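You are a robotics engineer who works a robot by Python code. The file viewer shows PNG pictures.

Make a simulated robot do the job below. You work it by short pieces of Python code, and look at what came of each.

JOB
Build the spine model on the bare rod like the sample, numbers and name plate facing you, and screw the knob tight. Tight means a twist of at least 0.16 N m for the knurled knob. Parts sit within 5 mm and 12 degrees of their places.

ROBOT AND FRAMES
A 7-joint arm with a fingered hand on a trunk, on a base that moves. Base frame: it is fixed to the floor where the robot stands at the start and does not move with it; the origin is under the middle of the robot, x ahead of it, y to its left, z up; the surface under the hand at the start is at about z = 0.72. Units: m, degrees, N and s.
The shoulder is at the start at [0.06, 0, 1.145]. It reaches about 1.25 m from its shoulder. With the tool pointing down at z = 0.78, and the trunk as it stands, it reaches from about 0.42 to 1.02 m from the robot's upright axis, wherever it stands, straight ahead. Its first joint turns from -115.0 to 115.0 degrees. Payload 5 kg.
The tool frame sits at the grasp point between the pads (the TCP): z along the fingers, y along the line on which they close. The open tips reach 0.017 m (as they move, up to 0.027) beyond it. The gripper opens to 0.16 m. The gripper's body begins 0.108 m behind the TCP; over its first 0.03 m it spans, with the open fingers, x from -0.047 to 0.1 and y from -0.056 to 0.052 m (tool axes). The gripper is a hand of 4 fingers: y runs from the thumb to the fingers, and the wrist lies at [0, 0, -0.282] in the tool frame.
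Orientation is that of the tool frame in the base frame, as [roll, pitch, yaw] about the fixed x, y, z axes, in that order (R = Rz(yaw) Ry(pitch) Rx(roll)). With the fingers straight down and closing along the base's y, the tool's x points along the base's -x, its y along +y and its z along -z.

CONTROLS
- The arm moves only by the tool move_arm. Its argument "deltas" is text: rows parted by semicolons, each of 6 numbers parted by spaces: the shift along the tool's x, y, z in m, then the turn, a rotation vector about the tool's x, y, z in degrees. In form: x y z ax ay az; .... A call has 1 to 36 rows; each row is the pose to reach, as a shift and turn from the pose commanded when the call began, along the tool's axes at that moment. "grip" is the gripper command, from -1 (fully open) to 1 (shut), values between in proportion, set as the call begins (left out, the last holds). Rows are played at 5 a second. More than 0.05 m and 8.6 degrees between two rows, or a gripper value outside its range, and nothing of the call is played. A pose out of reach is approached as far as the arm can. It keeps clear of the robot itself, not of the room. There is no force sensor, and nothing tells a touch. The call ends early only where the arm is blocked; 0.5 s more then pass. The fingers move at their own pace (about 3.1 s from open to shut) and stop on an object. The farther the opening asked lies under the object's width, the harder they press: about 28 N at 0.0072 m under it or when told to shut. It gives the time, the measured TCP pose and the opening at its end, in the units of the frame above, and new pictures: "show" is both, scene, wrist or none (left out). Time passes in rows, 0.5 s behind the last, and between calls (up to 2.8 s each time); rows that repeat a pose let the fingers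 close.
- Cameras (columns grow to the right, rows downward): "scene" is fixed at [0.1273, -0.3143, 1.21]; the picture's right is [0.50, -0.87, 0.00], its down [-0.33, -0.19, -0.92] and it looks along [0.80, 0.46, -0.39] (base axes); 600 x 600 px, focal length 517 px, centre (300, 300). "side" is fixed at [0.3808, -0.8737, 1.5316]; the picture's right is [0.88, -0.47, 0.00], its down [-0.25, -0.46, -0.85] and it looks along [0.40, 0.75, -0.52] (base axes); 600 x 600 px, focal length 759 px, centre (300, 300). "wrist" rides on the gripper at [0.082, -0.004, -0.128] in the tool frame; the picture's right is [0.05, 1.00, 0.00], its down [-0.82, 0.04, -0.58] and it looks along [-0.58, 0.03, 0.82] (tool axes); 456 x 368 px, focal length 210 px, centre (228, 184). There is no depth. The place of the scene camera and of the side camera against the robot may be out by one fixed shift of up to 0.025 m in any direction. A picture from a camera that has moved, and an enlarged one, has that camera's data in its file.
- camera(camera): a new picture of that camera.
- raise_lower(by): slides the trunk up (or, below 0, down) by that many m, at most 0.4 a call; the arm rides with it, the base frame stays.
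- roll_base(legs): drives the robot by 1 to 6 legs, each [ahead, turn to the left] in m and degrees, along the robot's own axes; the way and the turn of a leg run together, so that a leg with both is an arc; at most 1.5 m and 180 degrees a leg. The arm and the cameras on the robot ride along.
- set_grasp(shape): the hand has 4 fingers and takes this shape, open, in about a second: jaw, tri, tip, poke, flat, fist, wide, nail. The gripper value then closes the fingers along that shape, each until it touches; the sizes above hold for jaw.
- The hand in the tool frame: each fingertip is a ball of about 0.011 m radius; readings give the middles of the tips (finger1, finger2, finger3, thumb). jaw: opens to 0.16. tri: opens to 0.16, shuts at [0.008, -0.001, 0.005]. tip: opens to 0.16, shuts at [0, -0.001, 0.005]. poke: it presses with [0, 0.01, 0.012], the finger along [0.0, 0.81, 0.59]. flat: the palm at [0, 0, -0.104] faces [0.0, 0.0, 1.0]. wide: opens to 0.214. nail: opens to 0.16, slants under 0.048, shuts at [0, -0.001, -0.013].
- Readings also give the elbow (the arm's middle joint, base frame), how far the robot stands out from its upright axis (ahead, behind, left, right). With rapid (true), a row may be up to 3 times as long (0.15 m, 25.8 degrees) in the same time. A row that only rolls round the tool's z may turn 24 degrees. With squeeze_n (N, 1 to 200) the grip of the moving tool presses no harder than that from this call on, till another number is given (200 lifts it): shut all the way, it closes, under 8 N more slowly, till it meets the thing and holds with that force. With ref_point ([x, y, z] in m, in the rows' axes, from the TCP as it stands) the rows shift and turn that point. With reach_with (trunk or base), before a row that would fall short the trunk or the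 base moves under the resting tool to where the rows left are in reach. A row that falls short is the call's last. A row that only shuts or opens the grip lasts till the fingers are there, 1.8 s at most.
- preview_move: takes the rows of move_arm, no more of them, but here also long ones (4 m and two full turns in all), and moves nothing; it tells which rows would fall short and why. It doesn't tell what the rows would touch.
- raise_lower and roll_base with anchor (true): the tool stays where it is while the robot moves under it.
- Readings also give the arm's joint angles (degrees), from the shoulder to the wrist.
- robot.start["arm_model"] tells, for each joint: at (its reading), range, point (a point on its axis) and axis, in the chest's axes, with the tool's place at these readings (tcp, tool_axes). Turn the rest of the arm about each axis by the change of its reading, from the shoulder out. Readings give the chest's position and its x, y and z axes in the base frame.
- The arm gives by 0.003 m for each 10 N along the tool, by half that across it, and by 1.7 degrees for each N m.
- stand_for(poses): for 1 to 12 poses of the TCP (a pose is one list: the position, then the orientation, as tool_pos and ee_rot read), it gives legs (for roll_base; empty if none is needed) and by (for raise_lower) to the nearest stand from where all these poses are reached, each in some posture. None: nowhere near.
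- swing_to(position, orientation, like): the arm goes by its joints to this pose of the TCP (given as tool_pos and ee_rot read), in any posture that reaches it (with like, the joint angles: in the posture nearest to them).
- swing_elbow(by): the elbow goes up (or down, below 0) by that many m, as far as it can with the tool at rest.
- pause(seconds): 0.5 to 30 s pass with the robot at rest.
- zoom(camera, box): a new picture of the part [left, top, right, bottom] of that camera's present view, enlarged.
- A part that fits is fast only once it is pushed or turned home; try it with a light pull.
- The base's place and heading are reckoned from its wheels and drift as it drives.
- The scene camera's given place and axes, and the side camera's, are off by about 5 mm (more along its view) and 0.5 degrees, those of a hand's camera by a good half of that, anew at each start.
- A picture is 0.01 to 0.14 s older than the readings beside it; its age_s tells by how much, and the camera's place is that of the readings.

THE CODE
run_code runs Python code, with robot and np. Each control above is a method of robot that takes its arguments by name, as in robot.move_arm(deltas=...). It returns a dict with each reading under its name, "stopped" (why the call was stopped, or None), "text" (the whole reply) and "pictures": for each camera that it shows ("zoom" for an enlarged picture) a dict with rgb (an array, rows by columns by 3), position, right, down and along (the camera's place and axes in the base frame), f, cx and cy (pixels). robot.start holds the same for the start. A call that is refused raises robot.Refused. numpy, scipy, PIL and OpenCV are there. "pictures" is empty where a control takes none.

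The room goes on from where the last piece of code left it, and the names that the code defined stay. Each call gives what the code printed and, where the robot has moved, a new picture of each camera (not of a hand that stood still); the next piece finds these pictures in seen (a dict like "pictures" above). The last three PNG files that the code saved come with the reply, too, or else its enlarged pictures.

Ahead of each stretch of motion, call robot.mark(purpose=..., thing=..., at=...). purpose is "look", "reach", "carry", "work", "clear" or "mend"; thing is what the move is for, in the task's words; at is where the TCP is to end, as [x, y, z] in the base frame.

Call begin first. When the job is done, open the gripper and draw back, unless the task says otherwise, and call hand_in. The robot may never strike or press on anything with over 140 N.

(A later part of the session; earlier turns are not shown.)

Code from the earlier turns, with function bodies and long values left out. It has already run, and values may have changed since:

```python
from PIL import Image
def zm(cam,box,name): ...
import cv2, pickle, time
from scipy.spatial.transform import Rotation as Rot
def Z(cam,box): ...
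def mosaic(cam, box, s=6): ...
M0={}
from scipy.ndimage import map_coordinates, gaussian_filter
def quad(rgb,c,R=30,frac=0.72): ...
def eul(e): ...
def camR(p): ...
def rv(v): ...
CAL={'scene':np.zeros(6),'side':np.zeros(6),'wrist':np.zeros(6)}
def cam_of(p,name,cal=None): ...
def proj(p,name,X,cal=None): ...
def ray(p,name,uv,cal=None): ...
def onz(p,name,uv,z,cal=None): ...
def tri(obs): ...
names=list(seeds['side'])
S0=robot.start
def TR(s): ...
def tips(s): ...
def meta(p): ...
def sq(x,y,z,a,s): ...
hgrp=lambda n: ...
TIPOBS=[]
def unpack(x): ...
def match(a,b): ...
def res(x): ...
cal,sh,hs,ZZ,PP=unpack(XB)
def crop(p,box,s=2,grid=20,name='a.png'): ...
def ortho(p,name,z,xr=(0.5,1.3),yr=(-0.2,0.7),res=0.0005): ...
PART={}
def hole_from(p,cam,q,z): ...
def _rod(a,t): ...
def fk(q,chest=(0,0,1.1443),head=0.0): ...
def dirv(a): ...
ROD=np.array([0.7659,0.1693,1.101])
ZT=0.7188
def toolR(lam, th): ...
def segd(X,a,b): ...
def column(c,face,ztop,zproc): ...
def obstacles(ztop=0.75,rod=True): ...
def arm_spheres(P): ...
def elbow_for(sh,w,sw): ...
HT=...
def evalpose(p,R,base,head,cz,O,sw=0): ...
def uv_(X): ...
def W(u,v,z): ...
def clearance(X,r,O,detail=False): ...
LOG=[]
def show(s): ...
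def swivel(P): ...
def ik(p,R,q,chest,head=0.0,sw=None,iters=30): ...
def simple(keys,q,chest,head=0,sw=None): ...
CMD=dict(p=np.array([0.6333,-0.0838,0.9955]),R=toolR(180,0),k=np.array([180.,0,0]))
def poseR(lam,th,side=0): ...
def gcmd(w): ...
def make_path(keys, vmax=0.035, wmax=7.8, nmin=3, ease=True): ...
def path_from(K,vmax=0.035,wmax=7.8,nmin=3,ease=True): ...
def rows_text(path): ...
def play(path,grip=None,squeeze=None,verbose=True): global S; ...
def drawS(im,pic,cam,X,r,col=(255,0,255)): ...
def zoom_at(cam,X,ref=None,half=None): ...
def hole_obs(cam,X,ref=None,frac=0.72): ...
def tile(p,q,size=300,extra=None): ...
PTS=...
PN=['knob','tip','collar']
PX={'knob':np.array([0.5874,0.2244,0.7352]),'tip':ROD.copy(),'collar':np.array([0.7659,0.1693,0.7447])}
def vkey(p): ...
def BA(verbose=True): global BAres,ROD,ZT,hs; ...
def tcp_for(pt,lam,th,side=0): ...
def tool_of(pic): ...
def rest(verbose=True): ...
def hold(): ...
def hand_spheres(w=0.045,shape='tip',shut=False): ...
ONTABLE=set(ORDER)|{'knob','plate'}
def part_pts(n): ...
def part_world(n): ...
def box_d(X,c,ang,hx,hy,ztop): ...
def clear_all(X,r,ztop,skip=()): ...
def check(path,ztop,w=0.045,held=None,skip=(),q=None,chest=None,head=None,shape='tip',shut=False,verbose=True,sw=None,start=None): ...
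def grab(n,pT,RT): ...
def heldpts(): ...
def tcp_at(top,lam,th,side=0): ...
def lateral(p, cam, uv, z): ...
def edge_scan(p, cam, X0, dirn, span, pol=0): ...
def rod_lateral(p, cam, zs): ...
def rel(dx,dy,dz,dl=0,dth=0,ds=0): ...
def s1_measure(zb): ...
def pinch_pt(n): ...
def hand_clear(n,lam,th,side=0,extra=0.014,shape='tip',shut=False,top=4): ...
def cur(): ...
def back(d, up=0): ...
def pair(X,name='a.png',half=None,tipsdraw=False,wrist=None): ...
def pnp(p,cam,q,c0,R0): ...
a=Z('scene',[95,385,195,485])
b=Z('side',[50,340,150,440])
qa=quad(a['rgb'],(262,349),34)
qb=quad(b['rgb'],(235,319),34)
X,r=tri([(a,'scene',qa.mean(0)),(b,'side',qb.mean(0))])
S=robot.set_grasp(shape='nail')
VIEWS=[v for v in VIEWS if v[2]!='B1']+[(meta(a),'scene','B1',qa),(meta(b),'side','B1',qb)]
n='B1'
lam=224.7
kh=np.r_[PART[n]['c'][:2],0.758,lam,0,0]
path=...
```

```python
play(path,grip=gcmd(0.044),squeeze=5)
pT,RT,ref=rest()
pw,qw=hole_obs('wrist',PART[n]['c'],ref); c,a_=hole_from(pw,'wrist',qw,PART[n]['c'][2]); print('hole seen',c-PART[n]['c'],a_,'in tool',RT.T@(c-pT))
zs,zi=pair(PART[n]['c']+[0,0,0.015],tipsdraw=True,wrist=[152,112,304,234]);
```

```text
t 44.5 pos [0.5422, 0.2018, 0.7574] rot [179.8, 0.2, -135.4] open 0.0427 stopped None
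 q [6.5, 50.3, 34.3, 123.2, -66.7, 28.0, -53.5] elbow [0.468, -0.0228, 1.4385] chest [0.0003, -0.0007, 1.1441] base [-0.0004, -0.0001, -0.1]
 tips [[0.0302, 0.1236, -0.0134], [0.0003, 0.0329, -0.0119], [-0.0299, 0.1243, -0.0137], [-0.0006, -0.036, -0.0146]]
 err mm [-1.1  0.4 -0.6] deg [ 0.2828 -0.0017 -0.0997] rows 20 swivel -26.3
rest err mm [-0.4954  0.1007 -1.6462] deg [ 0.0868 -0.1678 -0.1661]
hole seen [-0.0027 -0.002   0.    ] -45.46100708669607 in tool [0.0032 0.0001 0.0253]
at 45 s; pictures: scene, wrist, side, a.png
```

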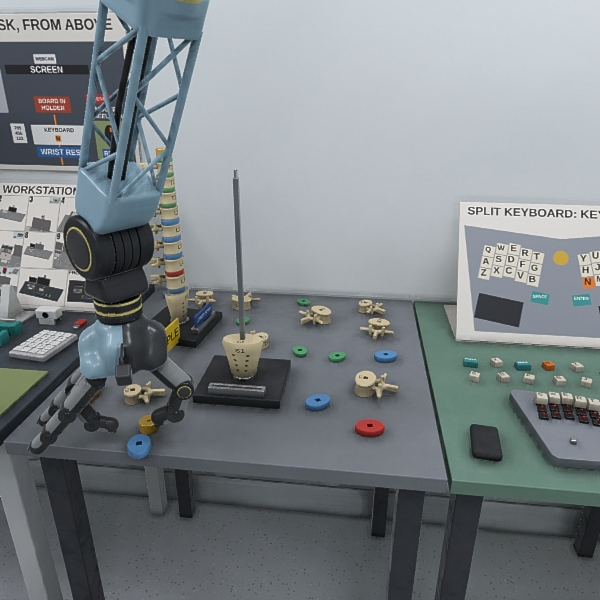

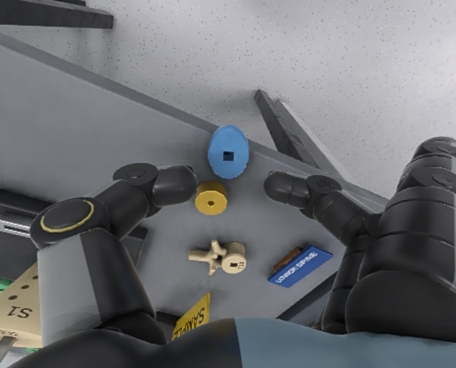

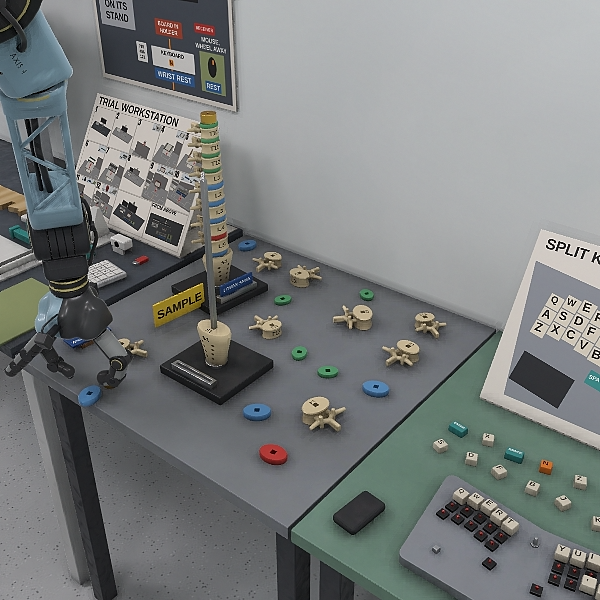

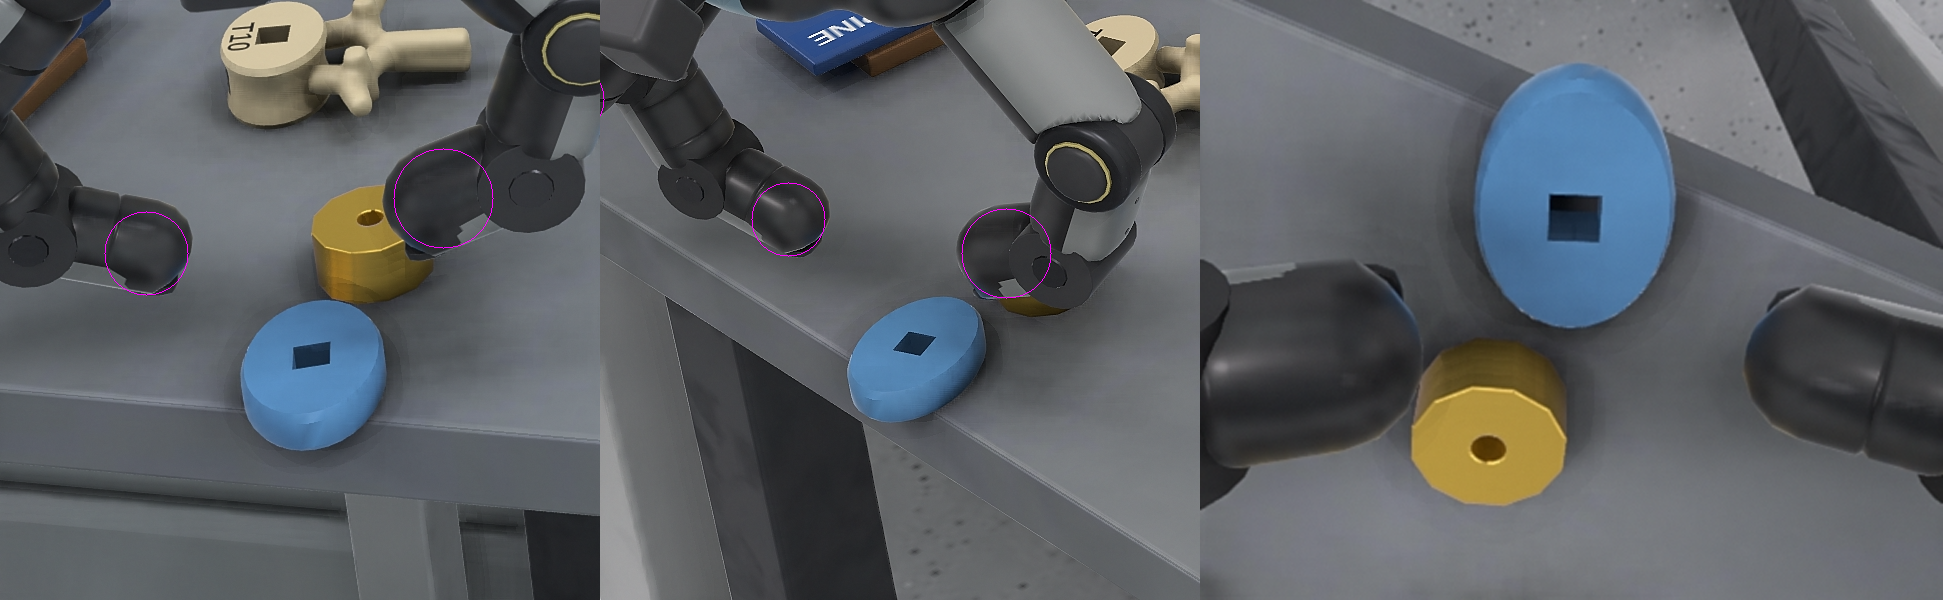

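```python
tp=pT+np.array(S['fingertips'])@RT.T
ims=[]
for i in (1,3):
    z1_=zoom_at('scene',tp[i],S0['pictures']['scene'],0.36); z2_=zoom_at('side',tp[i],S0['pictures']['side'],0.33); z3_=zoom_at('wrist',tp[i],ref,1.0)
    g=lambda im: (255*(im/255.)**0.6).astype(np.uint8)
    ims.append(np.hstack([g(z1_['rgb']),g(z2_['rgb']),g(cv2.resize(z3_['rgb'],(743,600),interpolation=cv2.INTER_CUBIC))]))
    globals()['N%d'%i]=(z1_,z2_,z3_)
Image.fromarray(np.vstack(ims)).save('a.png')
```

```text
at 45 s; pictures: a.png
```

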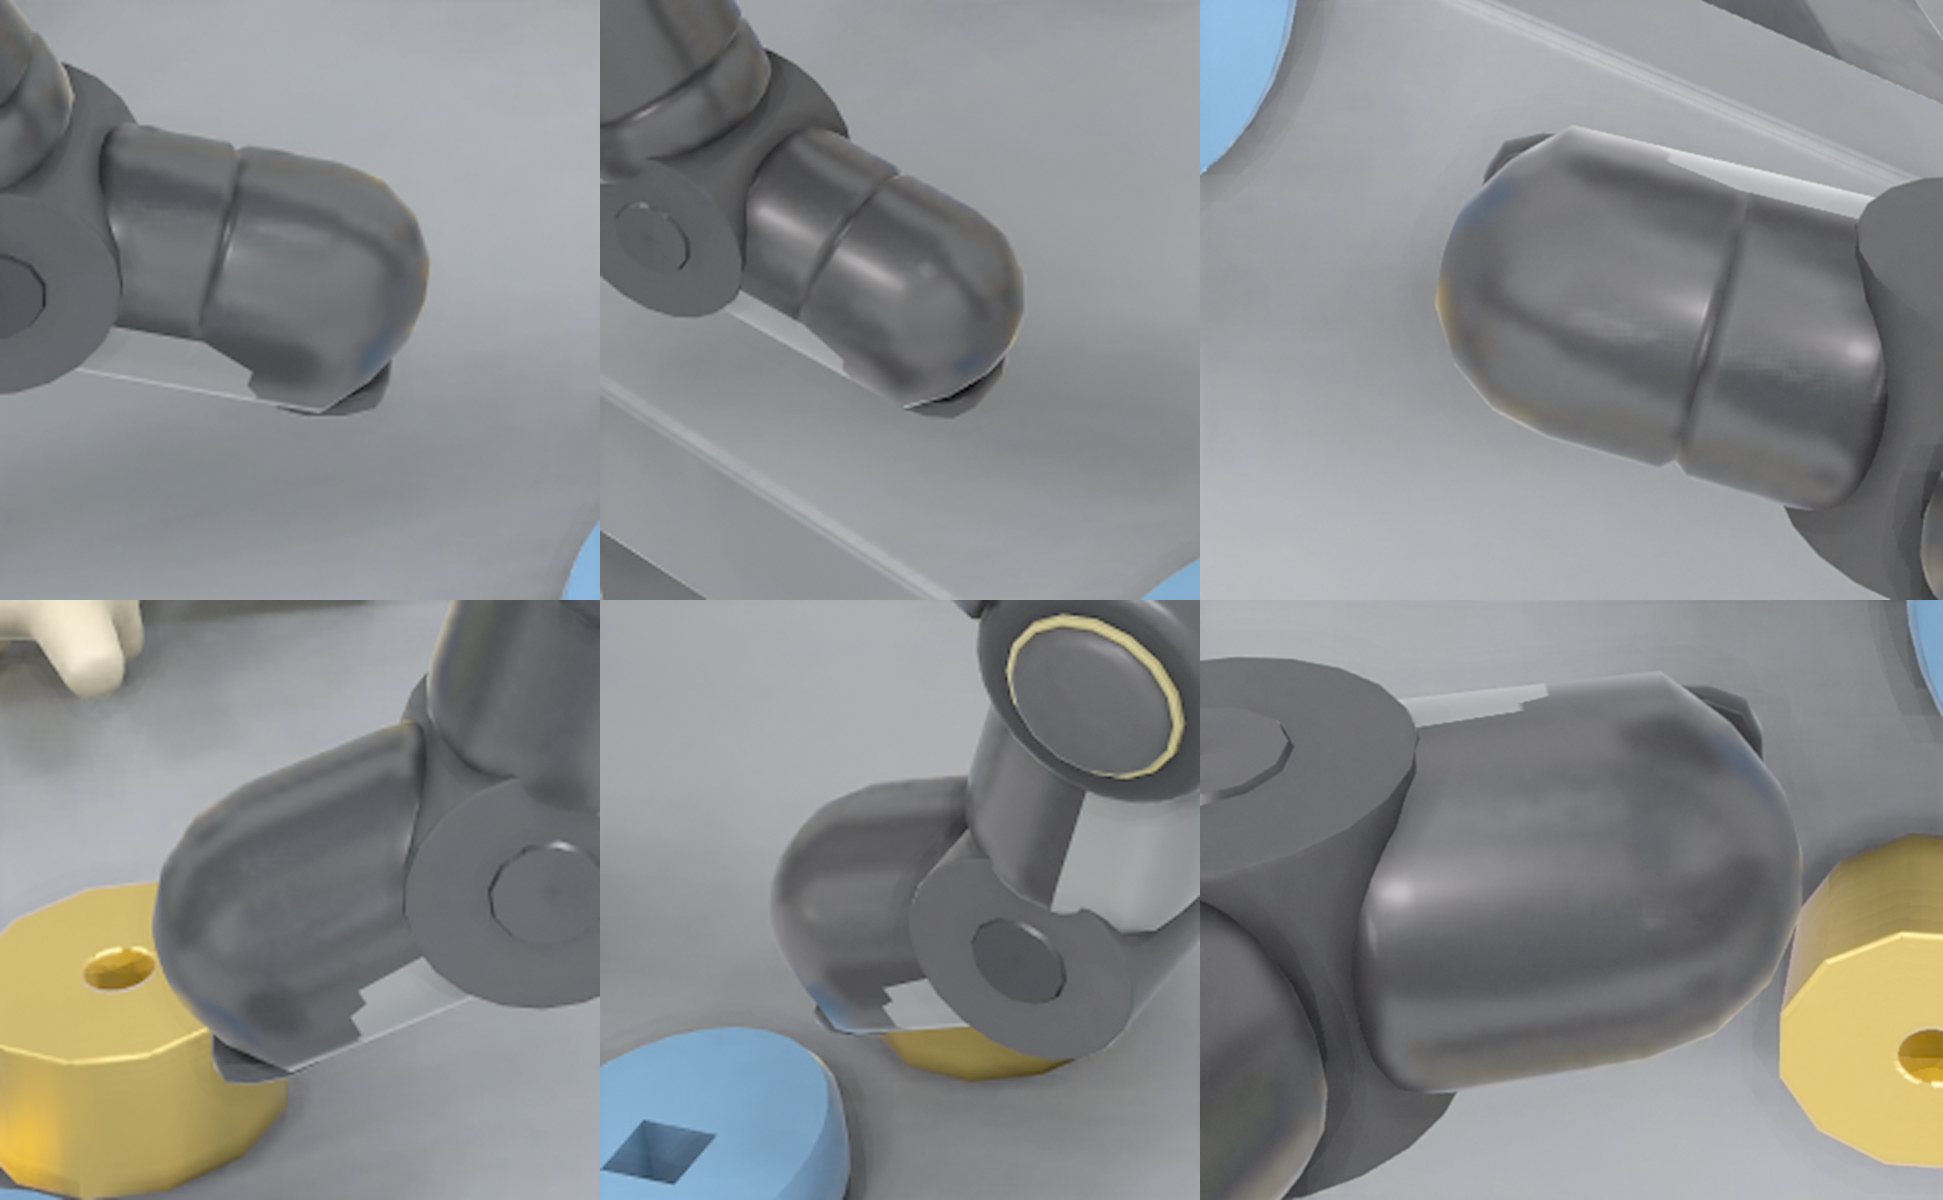

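```python
def refine_quad(p,q0,span=5):
    # outermost strong edge near a predicted quad (bright inner walls do not fool it)
    w=gaussian_filter(p['rgb'].astype(float),(0.7,0.7,0)).sum(2); q=q0-0.5
    for it in range(2):
        lines=[]; cen=q.mean(0)
        for i in range(4):
            a,b=q[i],q[(i+1)%4]; d=(b-a)/np.linalg.norm(b-a); nn=np.array([d[1],-d[0]])
            if nn@(a-cen)<0: nn=-nn
            ts=np.arange(-span,span+0.01,0.1); G=[];Ps=[]
            for s in np.linspace(0.2,0.8,15):
                p_=a+(b-a)*s; v=map_coordinates(w,[p_[1]+nn[1]*ts,p_[0]+nn[0]*ts],order=1,mode='nearest'); G.append(gaussian_filter(np.gradient(v),4)); Ps.append(p_)
            pts=[]
            for gr,p_ in zip(G,Ps):
                pk_=[j for j in range(1,len(ts)-1) if gr[j]>=gr[j-1] and gr[j]>gr[j+1] and gr[j]>0.35*gr.max()]
                j=pk_[-1] if pk_ else int(np.argmax(gr)); pts.append(p_+nn*ts[j])
            vx,vy,px,py=cv2.fitLine(np.array(pts,np.float32),cv2.DIST_HUBER,0,0.01,0.01).ravel(); lines.append(np.cross([px,py,1],[px+vx,py+vy,1]))
        q=np.array([(lambda v:v[:2]/v[2])(np.cross(lines[i-1],lines[i])) for i in range(4)])
    return q+0.5
def add_view(ref,ns,cam='wrist',show=True):
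    T=[]
    for m in ns:
        p,q=hole_obs(cam,PART[m]['c'],ref,0.8); q=refine_quad(p,q,4)
        pred=proj(p,cam,sq(*PART[m]['c'],np.radians(PART[m]['a']),hs)); shape_err=np.abs((pred-pred.mean(0))-(match(pred,q)-q.mean(0))).max()
        ok=shape_err<max(1.6,0.035*np.ptp(q,axis=0).max())
        print(m,'shift px',(q.mean(0)-pred.mean(0)).round(1),'shape',round(shape_err,2),ok)
        if ok: VIEWS.append((meta(p),cam,m,q))
        T.append(tile(p,q,240,pred))
    if show: Image.fromarray(np.hstack(T)).save('t.png')
def BA(verbose=True):
    global hs,ZT,ROD,BAres,sh
    vk=sorted({vkey(p) for p,c,n,q in VIEWS+PTS if c=='wrist'})
    nn=len(names); o1=23; o2=o1+3*nn; o3=o2+3*len(PN)
    x0=np.r_[CAL['scene'],CAL['side'],CAL['wrist'],sh,hs,ZT,np.concatenate([np.r_[PART[n]['c'][:2],np.radians(PART[n]['a'])] for n in names]),np.concatenate([PX[k] for k in PN]),np.zeros(6*len(vk))]
    blocks=[]
    CI={'scene':list(range(0,6)),'side':list(range(6,12)),'wrist':list(range(12,18))}
    def mk(p,c):
        idx=CI[c]+(list(range(o3+6*vk.index(vkey(p)),o3+6*vk.index(vkey(p))+6)) if c=='wrist' else []); R0=camR(p); C0=np.array(p['position'])
        def pr(x,X):
            cc=x[idx[:6]]+(x[idx[6:]] if c=='wrist' else 0); v=(np.atleast_2d(X)-C0-R0@cc[:3])@(R0@rv(cc[3:])); return np.array([p['cx'],p['cy']])+p['f']*v[:,:2]/v[:,2:]
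        return idx,pr
    for p,c,n,q in VIEWS:
        idx,pr=mk(p,c); i=o1+3*names.index(n); qm=match(pr(x0,sq(x0[i],x0[i+1],ZT+HT[n],x0[i+2],hs)),q)
        blocks.append((idx+[i,i+1,i+2,21,22],lambda x,pr=pr,i=i,n=n,qm=qm:(pr(x,sq(x[i],x[i+1],x[22]+HT[n],x[i+2],x[21]))-qm).ravel()/0.5))
    for p,c,n,uv in PTS:
        idx,pr=mk(p,c); i=o2+3*PN.index(n); blocks.append((idx+[i,i+1,i+2],lambda x,pr=pr,i=i,uv=uv:(pr(x,x[i:i+3])[0]-uv)/0.6))
    blocks.append(([o2+3,o2+4,o2+6,o2+7],lambda x:(x[o2+3:o2+5]-x[o2+6:o2+8])/0.0001))
    for c in ['scene','side']:
        Rc=camR(M0[c]); blocks.append((CI[c]+[18,19,20],lambda x,c=c,Rc=Rc:np.r_[(Rc@x[CI[c][:3]]-x[18:21])/0.005,x[CI[c][3:]]/np.radians(0.5)]))
    for p,c,X,uv in TIPOBS:
        if c!='wrist':
            idx,pr=mk(p,c); blocks.append((idx,lambda x,pr=pr,X=X,uv=uv:(pr(x,X)[0]-uv)/10))
    blocks.append((list(range(12,21)),lambda x:np.r_[x[18:21]/0.015,x[12:15]/0.003,x[15:18]/np.radians(0.3)]))
    for j in range(len(vk)): blocks.append((list(range(o3+6*j,o3+6*j+6)),lambda x,j=j:x[o3+6*j:o3+6*j+6]/np.r_[[0.0007]*3,[np.radians(0.1)]*3]))
    x=x0.copy()
    for it in range(4):
        H=np.zeros((len(x),len(x))); g=np.zeros(len(x)); ss=0;m=0
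        for idx,fb in blocks:
            r=fb(x); J=np.zeros((len(r),len(idx)))
            for a,i in enumerate(idx):
                x[i]+=1e-6; J[:,a]=(fb(x)-r)/1e-6; x[i]-=1e-6
            H[np.ix_(idx,idx)]+=J.T@J; g[idx]+=J.T@r; ss+=r@r; m+=len(r)
        x-=np.linalg.solve(H+np.eye(len(x))*1e-3,g)
    CAL.update(scene=x[0:6].copy(),side=x[6:12].copy(),wrist=x[12:18].copy()); hs=x[21]; ZT=x[22]; sh=x[18:21].copy()
    for i,n in enumerate(names): PART[n]=dict(c=np.r_[x[o1+3*i:o1+3*i+2],ZT+HT[n]],a=np.degrees(x[o1+3*i+2]))
    for i,k in enumerate(PN): PX[k]=x[o2+3*i:o2+3*i+3].copy()
    ROD=PX['tip'].copy(); sd=np.sqrt(np.diag(np.linalg.inv(H+np.eye(len(x))*1e-3))); BAres={k:x[o3+6*j:o3+6*j+6] for j,k in enumerate(vk)}
    if verbose:
        print('rms %.2f'%np.sqrt(ss/m),'hs %.5f ZT %.4f'%(hs,ZT),'wrist cal',CAL['wrist']*1000,'sd',sd[12:18]*1000,'rod',ROD)
add_view(ref,['B1','T10'])
pk2=zoom_at('wrist',PX['knob'],ref); print(proj(pk2,'wrist',PX['knob'])); Image.fromarray(pk2['rgb']).save('a.png')
BA(); print(np.array(list(BAres.values()))*1000)
```

```text
B1 shift px [  4.7 -21.7] shape 0.94 True
T10 shift px [  5.3 -12.6] shape 0.22 True
[[233.0748 184.2131]]
rms 0.38 hs 0.00878 ZT 0.7197 wrist cal [-2.1064 -1.7058 -0.5032 -4.1922  6.0859  6.3244] sd [0.559  0.8084 0.8098 1.2    2.0024 1.708 ] rod [0.7645 0.1687 1.1016]
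[[-0.1133  0.8048  0.1995 -0.9015 -0.5755  1.0272]
 [-0.4333 -0.184  -0.1108  0.8993  0.0122 -2.0373]
 [ 0.3561 -0.003   0.1248 -0.1685  0.5022  0.0963]
 [ 0.0758 -0.7107 -0.2409 -0.2952  0.7373  1.6164]]
at 45 s; pictures: t.png, a.png
```

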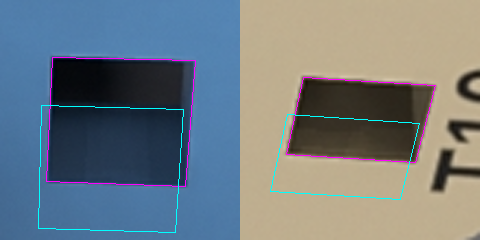

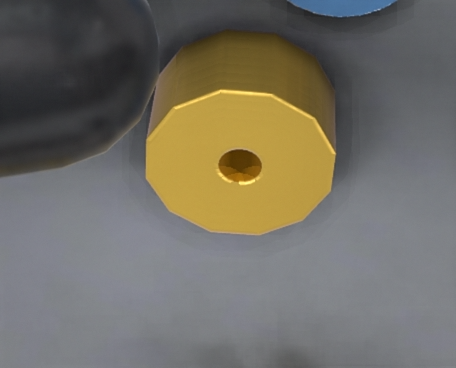

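```python
PTS.append((meta(pk2),'wrist','knob',(240,165.5))); BA()
print(PART['B1'],PX)
c,a_=hole_from(pw,'wrist',qw,PART[n]['c'][2]); print('hole seen',c-PART[n]['c'],a_,'in tool',RT.T@(c-pT))
def true_tool(ref):
    # tool pose after the fitted per-view correction
    d=BAres[vkey(ref)]; R0=camR(ref); q=dict(ref); q['position']=ref['position']+R0@d[:3]; R=R0@rv(d[3:]); q.update(right=R[:,0],down=R[:,1],along=R[:,2]); return tool_of(q)
pt,Rt=true_tool(ref); print(pt,CMD['p'],Rt.T@(PART[n]['c']-pt))
# fingertip silhouettes in the fixed cameras
for i,(zz1,zz2,zz3),o in ((1,N1,[(428,268),(423,292),(1437-1200,297)]),(3,N3,[(155,320),(172,300),(1801-1200,265)])):
    for z_,cam,uv in ((zz1,'scene',o[0]),(zz2,'side',o[1]),(zz3,'wrist',np.array(o[2])*456/743)):
        C,d=ray(z_,cam,uv); X=pt+Rt@np.array(S['fingertips'][i]); print(i,cam,'silhouette distance',np.linalg.norm(np.cross(X-C,d[0]))*1000)
```

```text
rms 0.40 hs 0.00878 ZT 0.7196 wrist cal [-2.0674 -1.5965 -0.6007 -3.4152  5.6688  6.1206] sd [0.5588 0.8065 0.809  1.164  1.9942 1.7064] rod [0.7646 0.1687 1.1016]
{'c': array([0.5421, 0.2005, 0.7306]), 'a': np.float64(134.774273408828)} {'knob': array([0.5857, 0.2235, 0.7355]), 'tip': array([0.7646, 0.1687, 1.1016]), 'collar': array([0.7646, 0.1687, 0.7453])}
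hole seen [-0.0009 -0.0007  0.    ] -45.2131258066899 in tool [0.0024 0.     0.0257]
[0.5435 0.202  0.7569] [0.5433 0.2014 0.758 ] [0.0021 0.     0.0263]
1 scene silhouette distance 9.749585501362851
1 side silhouette distance 9.421882500483285
1 wrist silhouette distance 9.388267465274826
3 scene silhouette distance 14.287058521380708
3 side silhouette distance 14.559783012173071
3 wrist silhouette distance 15.367692618992049
at 45 s; pictures: none, as the robot has not moved
```

```python
d=CMD['R']@np.array([0.0025,-0.0008,0])
kp=np.r_[CMD['p'][:2]+d[:2],0.7192,lam,0,-1.5]
play(make_path([np.r_[kp[:2],0.738,kp[3:]],kp],vmax=0.012))
pT,RT,ref=rest()
pw,qw=hole_obs('wrist',PART[n]['c'],ref); c,a_=hole_from(pw,'wrist',qw,PART[n]['c'][2]); print('hole seen',c-PART[n]['c'],a_,'in tool',RT.T@(c-pT))
zs,zi=pair(PART[n]['c'],half=0.8,wrist=[152,122,304,244]);
```

```text
t 46.0 pos [0.5412, 0.2001, 0.7196] rot [178.4, 0.0, -135.5] open 0.0427 stopped None
 q [6.2, 54.6, 32.5, 121.7, -70.5, 26.2, -51.6] elbow [0.4882, -0.0235, 1.4066] chest [0.0003, -0.0007, 1.1446] base [-0.0004, -0.0001, -0.1]
 tips [[0.0302, 0.1236, -0.0134], [0.0003, 0.0329, -0.0119], [-0.0299, 0.1243, -0.0137], [-0.0006, -0.036, -0.0146]]
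 err mm [-0.8857  1.0271  0.4   ] deg [ 0.0712  0.0702 -0.2   ] rows 6 swivel -27.0
rest err mm [-0.6705  0.112   0.715 ] deg [-0.0576  0.0736 -0.2404]
hole seen [-0.0008 -0.0005  0.    ] -45.32087690986485 in tool [-0.0005  0.001  -0.0107]
at 46 s; pictures: scene, wrist, side, a.png
```

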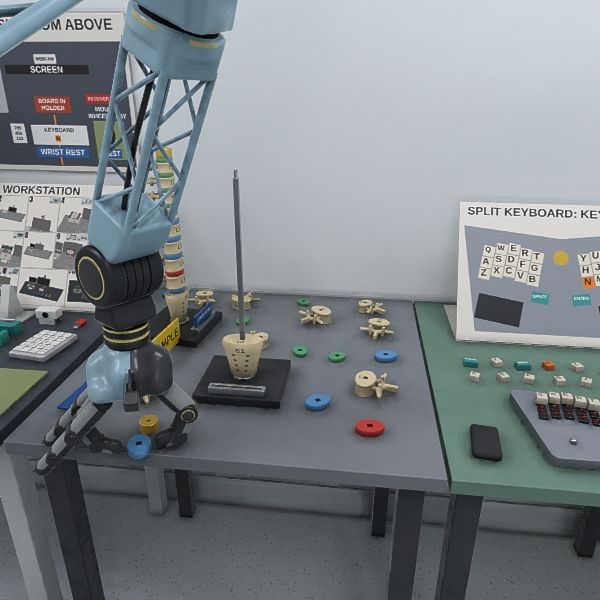

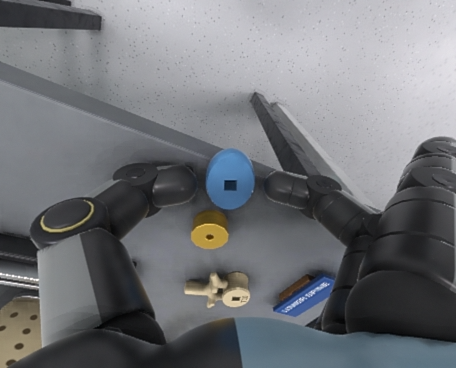

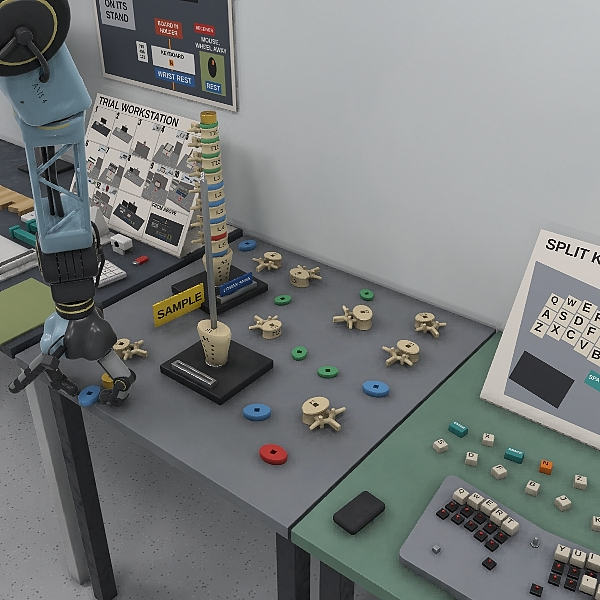

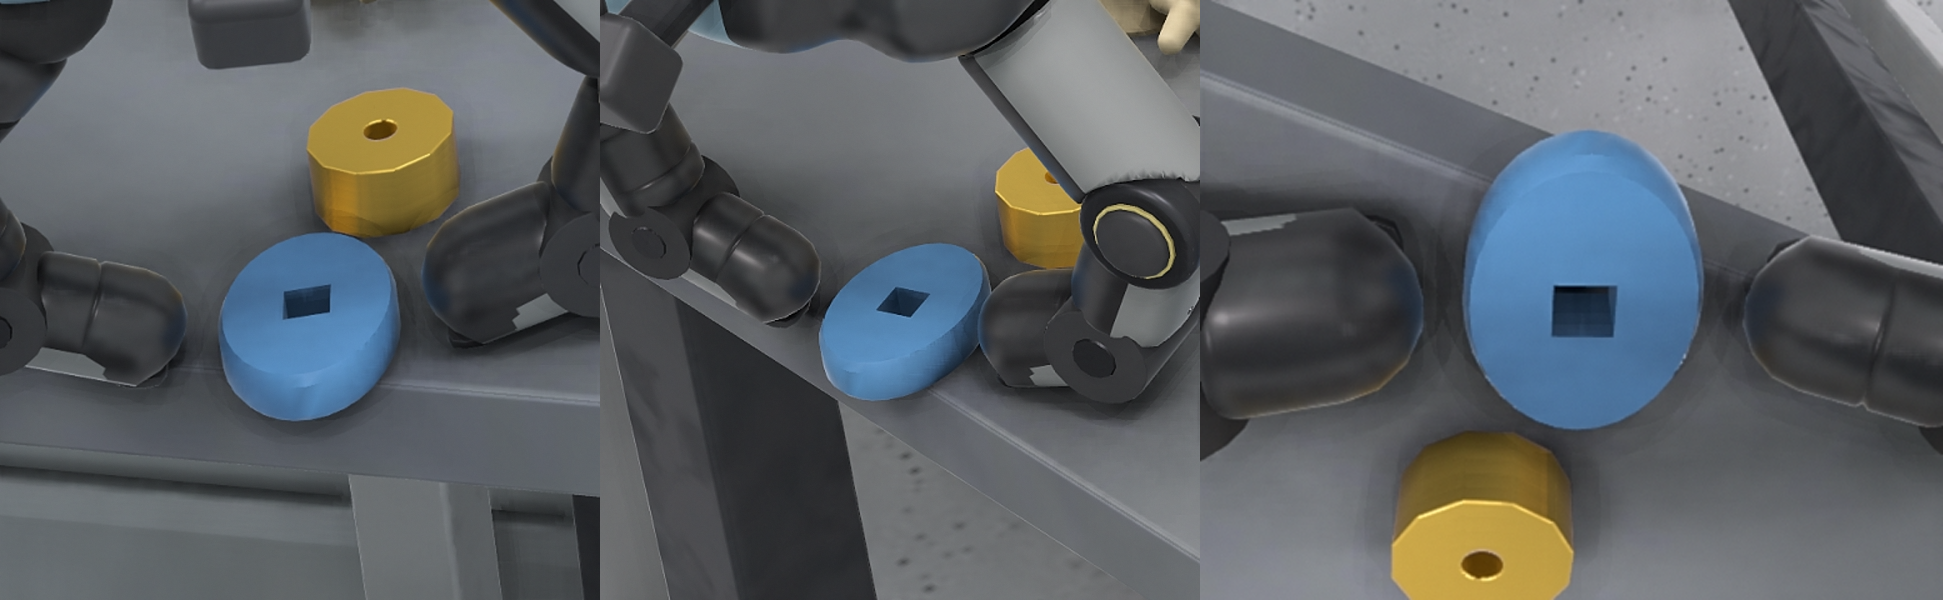

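```python
play(np.array([rel(0,0,-1.8)]))
play(hold(),grip=1,squeeze=5)
pT,RT,ref=rest()
zs,zi=pair(PART[n]['c'],half=0.8,wrist=[152,122,304,244]);
```

```text
t 46.3 pos [0.5417, 0.2, 0.7181] rot [178.5, 0.0, -135.6] open 0.043 stopped None
 q [6.0, 54.6, 32.3, 121.7, -70.7, 26.1, -51.3] elbow [0.489, -0.0226, 1.4053] chest [0.0001, -0.0008, 1.1446] base [-0.0004, -0.0001, -0.1]
 tips [[0.0302, 0.1236, -0.0134], [0.0003, 0.0329, -0.0119], [-0.0299, 0.1243, -0.0137], [-0.0006, -0.036, -0.0146]]
 err mm [-0.3857  0.9271  0.7   ] deg [ 0.   0.  -0.3] rows 1 swivel -26.9
t 47.8 pos [0.5415, 0.2003, 0.7177] rot [178.5, 0.0, -135.6] open 0.0308 stopped None
 q [6.0, 54.6, 32.2, 121.7, -70.8, 26.0, -51.3] elbow [0.4869, -0.023, 1.4045] chest [0.0001, -0.0007, 1.1446] base [-0.0004, -0.0001, -0.1]
 tips [[0.03, 0.1127, -0.0049], [-0.0006, 0.0243, -0.0116], [-0.0297, 0.1133, -0.0064], [0.0005, -0.0293, -0.0152]]
 err mm [-0.5857  1.2271  0.3   ] deg [ 0.   0.  -0.3] rows 1 swivel -26.8
rest err mm [-1.3074  0.6235  2.0216] deg [-0.0445 -0.1341 -0.1508]
at 48 s; pictures: scene, wrist, side, a.png
```

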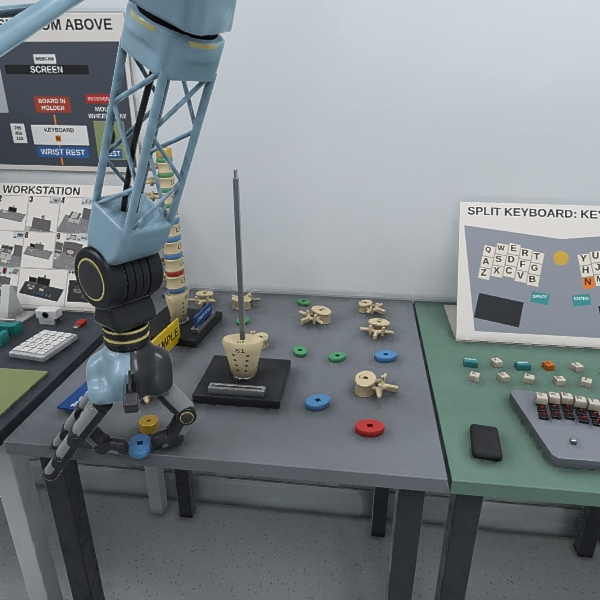

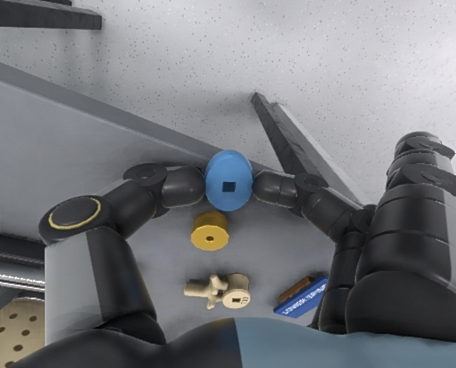

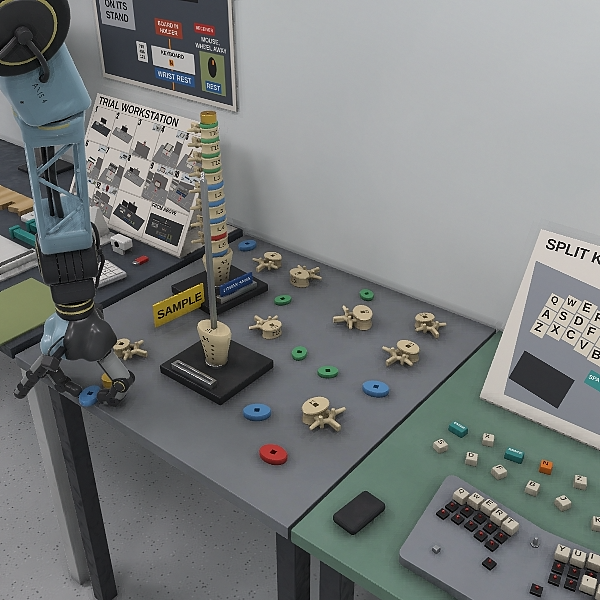

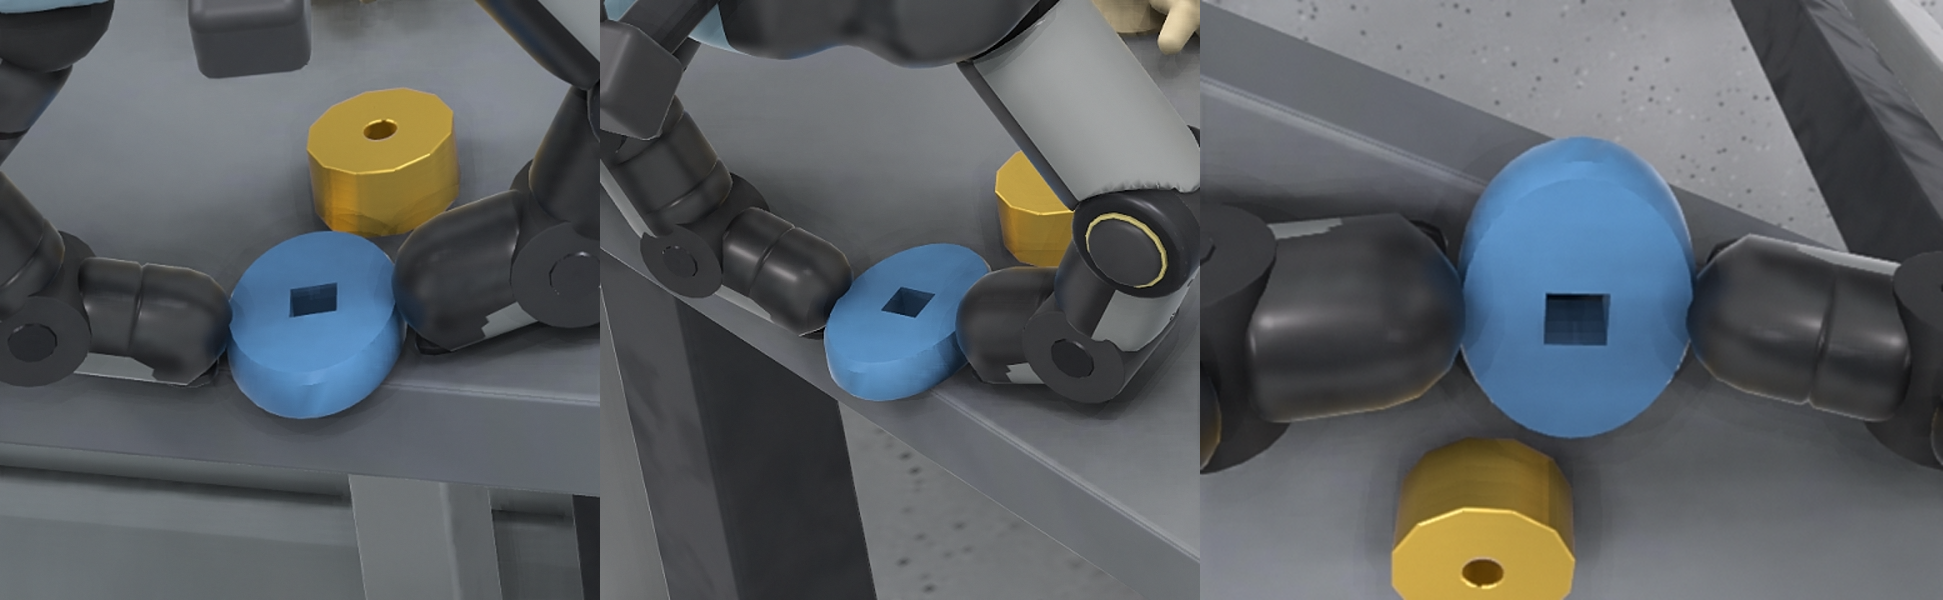

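```python
def inhand(ref,t0,R0,frac=0.8):
    pT,RT=tool_of(ref); pw,qw=hole_obs('wrist',pT+RT@t0,ref,frac); qw=refine_quad(pw,qw,4)
    c,Rp,e=pnp(pw,'wrist',qw,pT+RT@t0,RT@R0)
    t=RT.T@(c-pT); R=RT.T@Rp
    print('in hand t mm',t*1000,'px',(qw.mean(0)-[pw['cx'],pw['cy']]).round(1),'size',round(np.sqrt(cv2.contourArea(qw.astype(np.float32))),2),'turned by',Rot.from_matrix(R@R0.T).as_rotvec(degrees=True).round(1),'fit %.2f'%e)
    return t,R,pw,qw
R0=CMD['R'].T@rv(np.radians([0,0,PART[n]['a']])); t0=np.array([0,0,-0.012])
t1,R1,_,_=inhand(ref,t0,R0)
path=np.array([rel(0,0,3),rel(0,0,10),rel(2,-2,19),rel(10,-9,28),rel(28,-22,36),rel(52,-38,42),rel(70,-48,46),rel(78,-52,48)])
play(path)
pT,RT,ref=rest(); t2,R2,pw,qw=inhand(ref,t0,R0)
zs,zi=pair(pT+RT@t0,half=0.8,wrist=[152,122,304,244]);
```

```text
in hand t mm [  0.1061  -0.1136 -13.3892] px [ 6.3 17.9] size 70.52 turned by [-0.3  0.2 -0. ] fit 0.21
t 49.9 pos [0.62, 0.1483, 0.7652] rot [178.3, 0.0, -135.5] open 0.0287 stopped None
 q [17.3, 54.2, 39.4, 114.7, -59.6, 35.0, -71.1] elbow [0.4741, -0.0986, 1.4117] chest [0.0003, -0.0006, 1.1446] base [-0.0004, -0.0001, -0.1]
 tips [[0.0305, 0.1098, -0.0025], [-0.0006, 0.0243, -0.0116], [-0.0297, 0.1087, -0.0034], [-0.0001, -0.0286, -0.0142]]
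 err mm [-0.0857  1.2271 -0.2   ] deg [ 0.1424  0.1404 -0.2   ] rows 8 swivel -31.5
rest err mm [-1.505   2.3154  0.9077] deg [ 0.0487  0.0986 -0.1674]
in hand t mm [ -0.1985  -0.391  -11.9672] px [ 3.5 12.5] size 70.28 turned by [-1.5 -0.4  0.1] fit 0.07
at 50 s; pictures: scene, wrist, side, a.png
```

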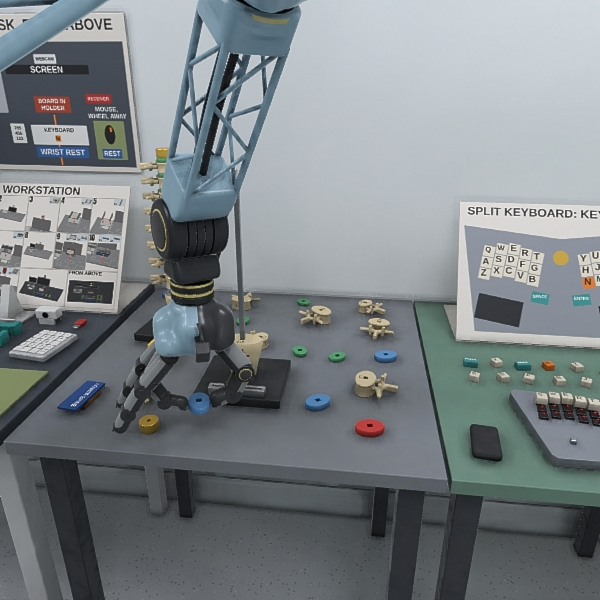

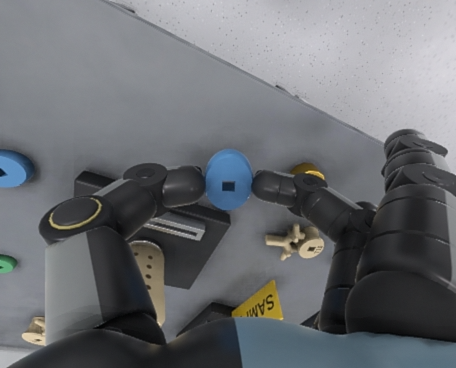

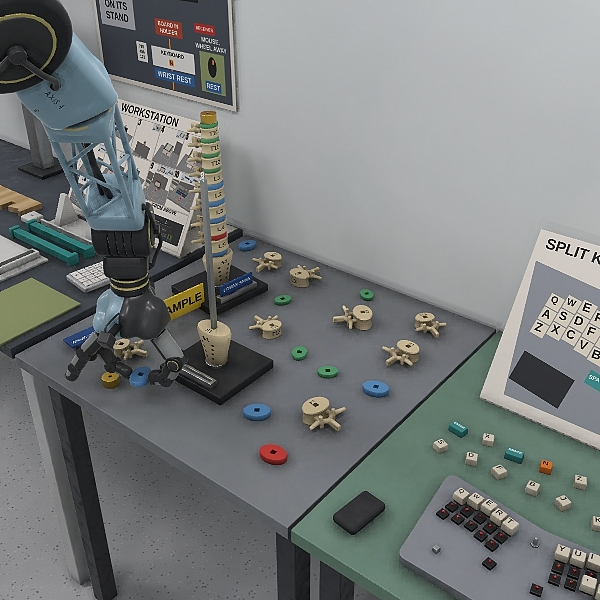

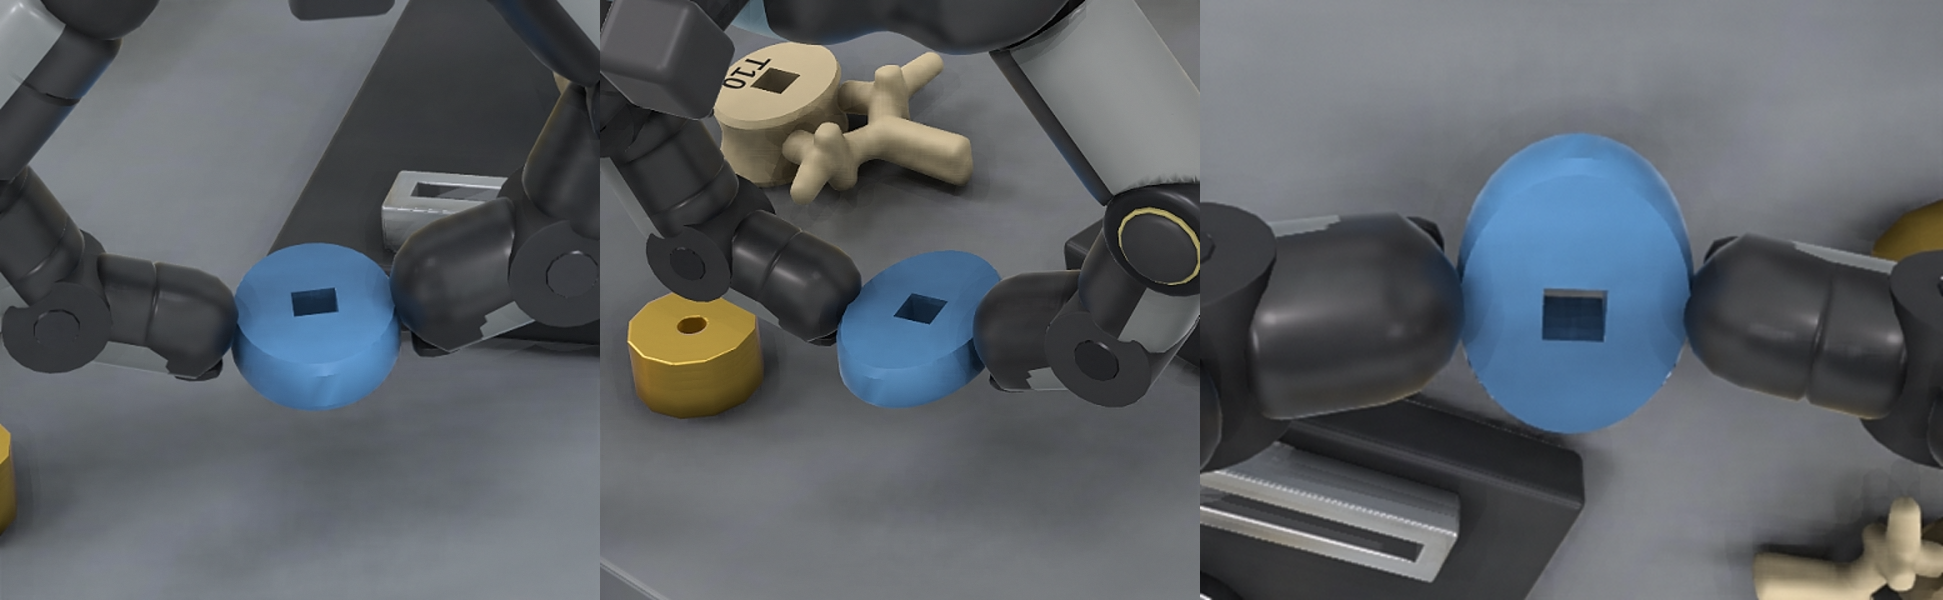

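```python
S=robot.pause(seconds=2); show(S)
pT,RT,ref=rest(); t3,R3,pw,qw=inhand(ref,t0,R0)
zs,zi=pair(pT+RT@t0,half=0.8,wrist=[152,122,304,244]);
```

```text
t 51.9 pos [0.6201, 0.1479, 0.7652] rot [178.4, 0.1, -135.5] open 0.0287 stopped None
 q [17.3, 54.2, 39.4, 114.7, -59.7, 34.9, -71.0] elbow [0.473, -0.0985, 1.4107] chest [0.0002, -0.0007, 1.1446] base [-0.0004, -0.0001, -0.1]
 tips [[0.0305, 0.1098, -0.0025], [-0.0006, 0.0243, -0.0116], [-0.0297, 0.1087, -0.0034], [-0.0001, -0.0286, -0.0142]]
rest err mm [-1.3802  1.9342  0.8615] deg [ 0.0312  0.0196 -0.213 ]
in hand t mm [ -0.1878  -0.3899 -11.984 ] px [ 3.6 12.5] size 70.31 turned by [-1.8 -0.4  0. ] fit 0.07
at 52 s; pictures: scene, wrist, side, a.png
```

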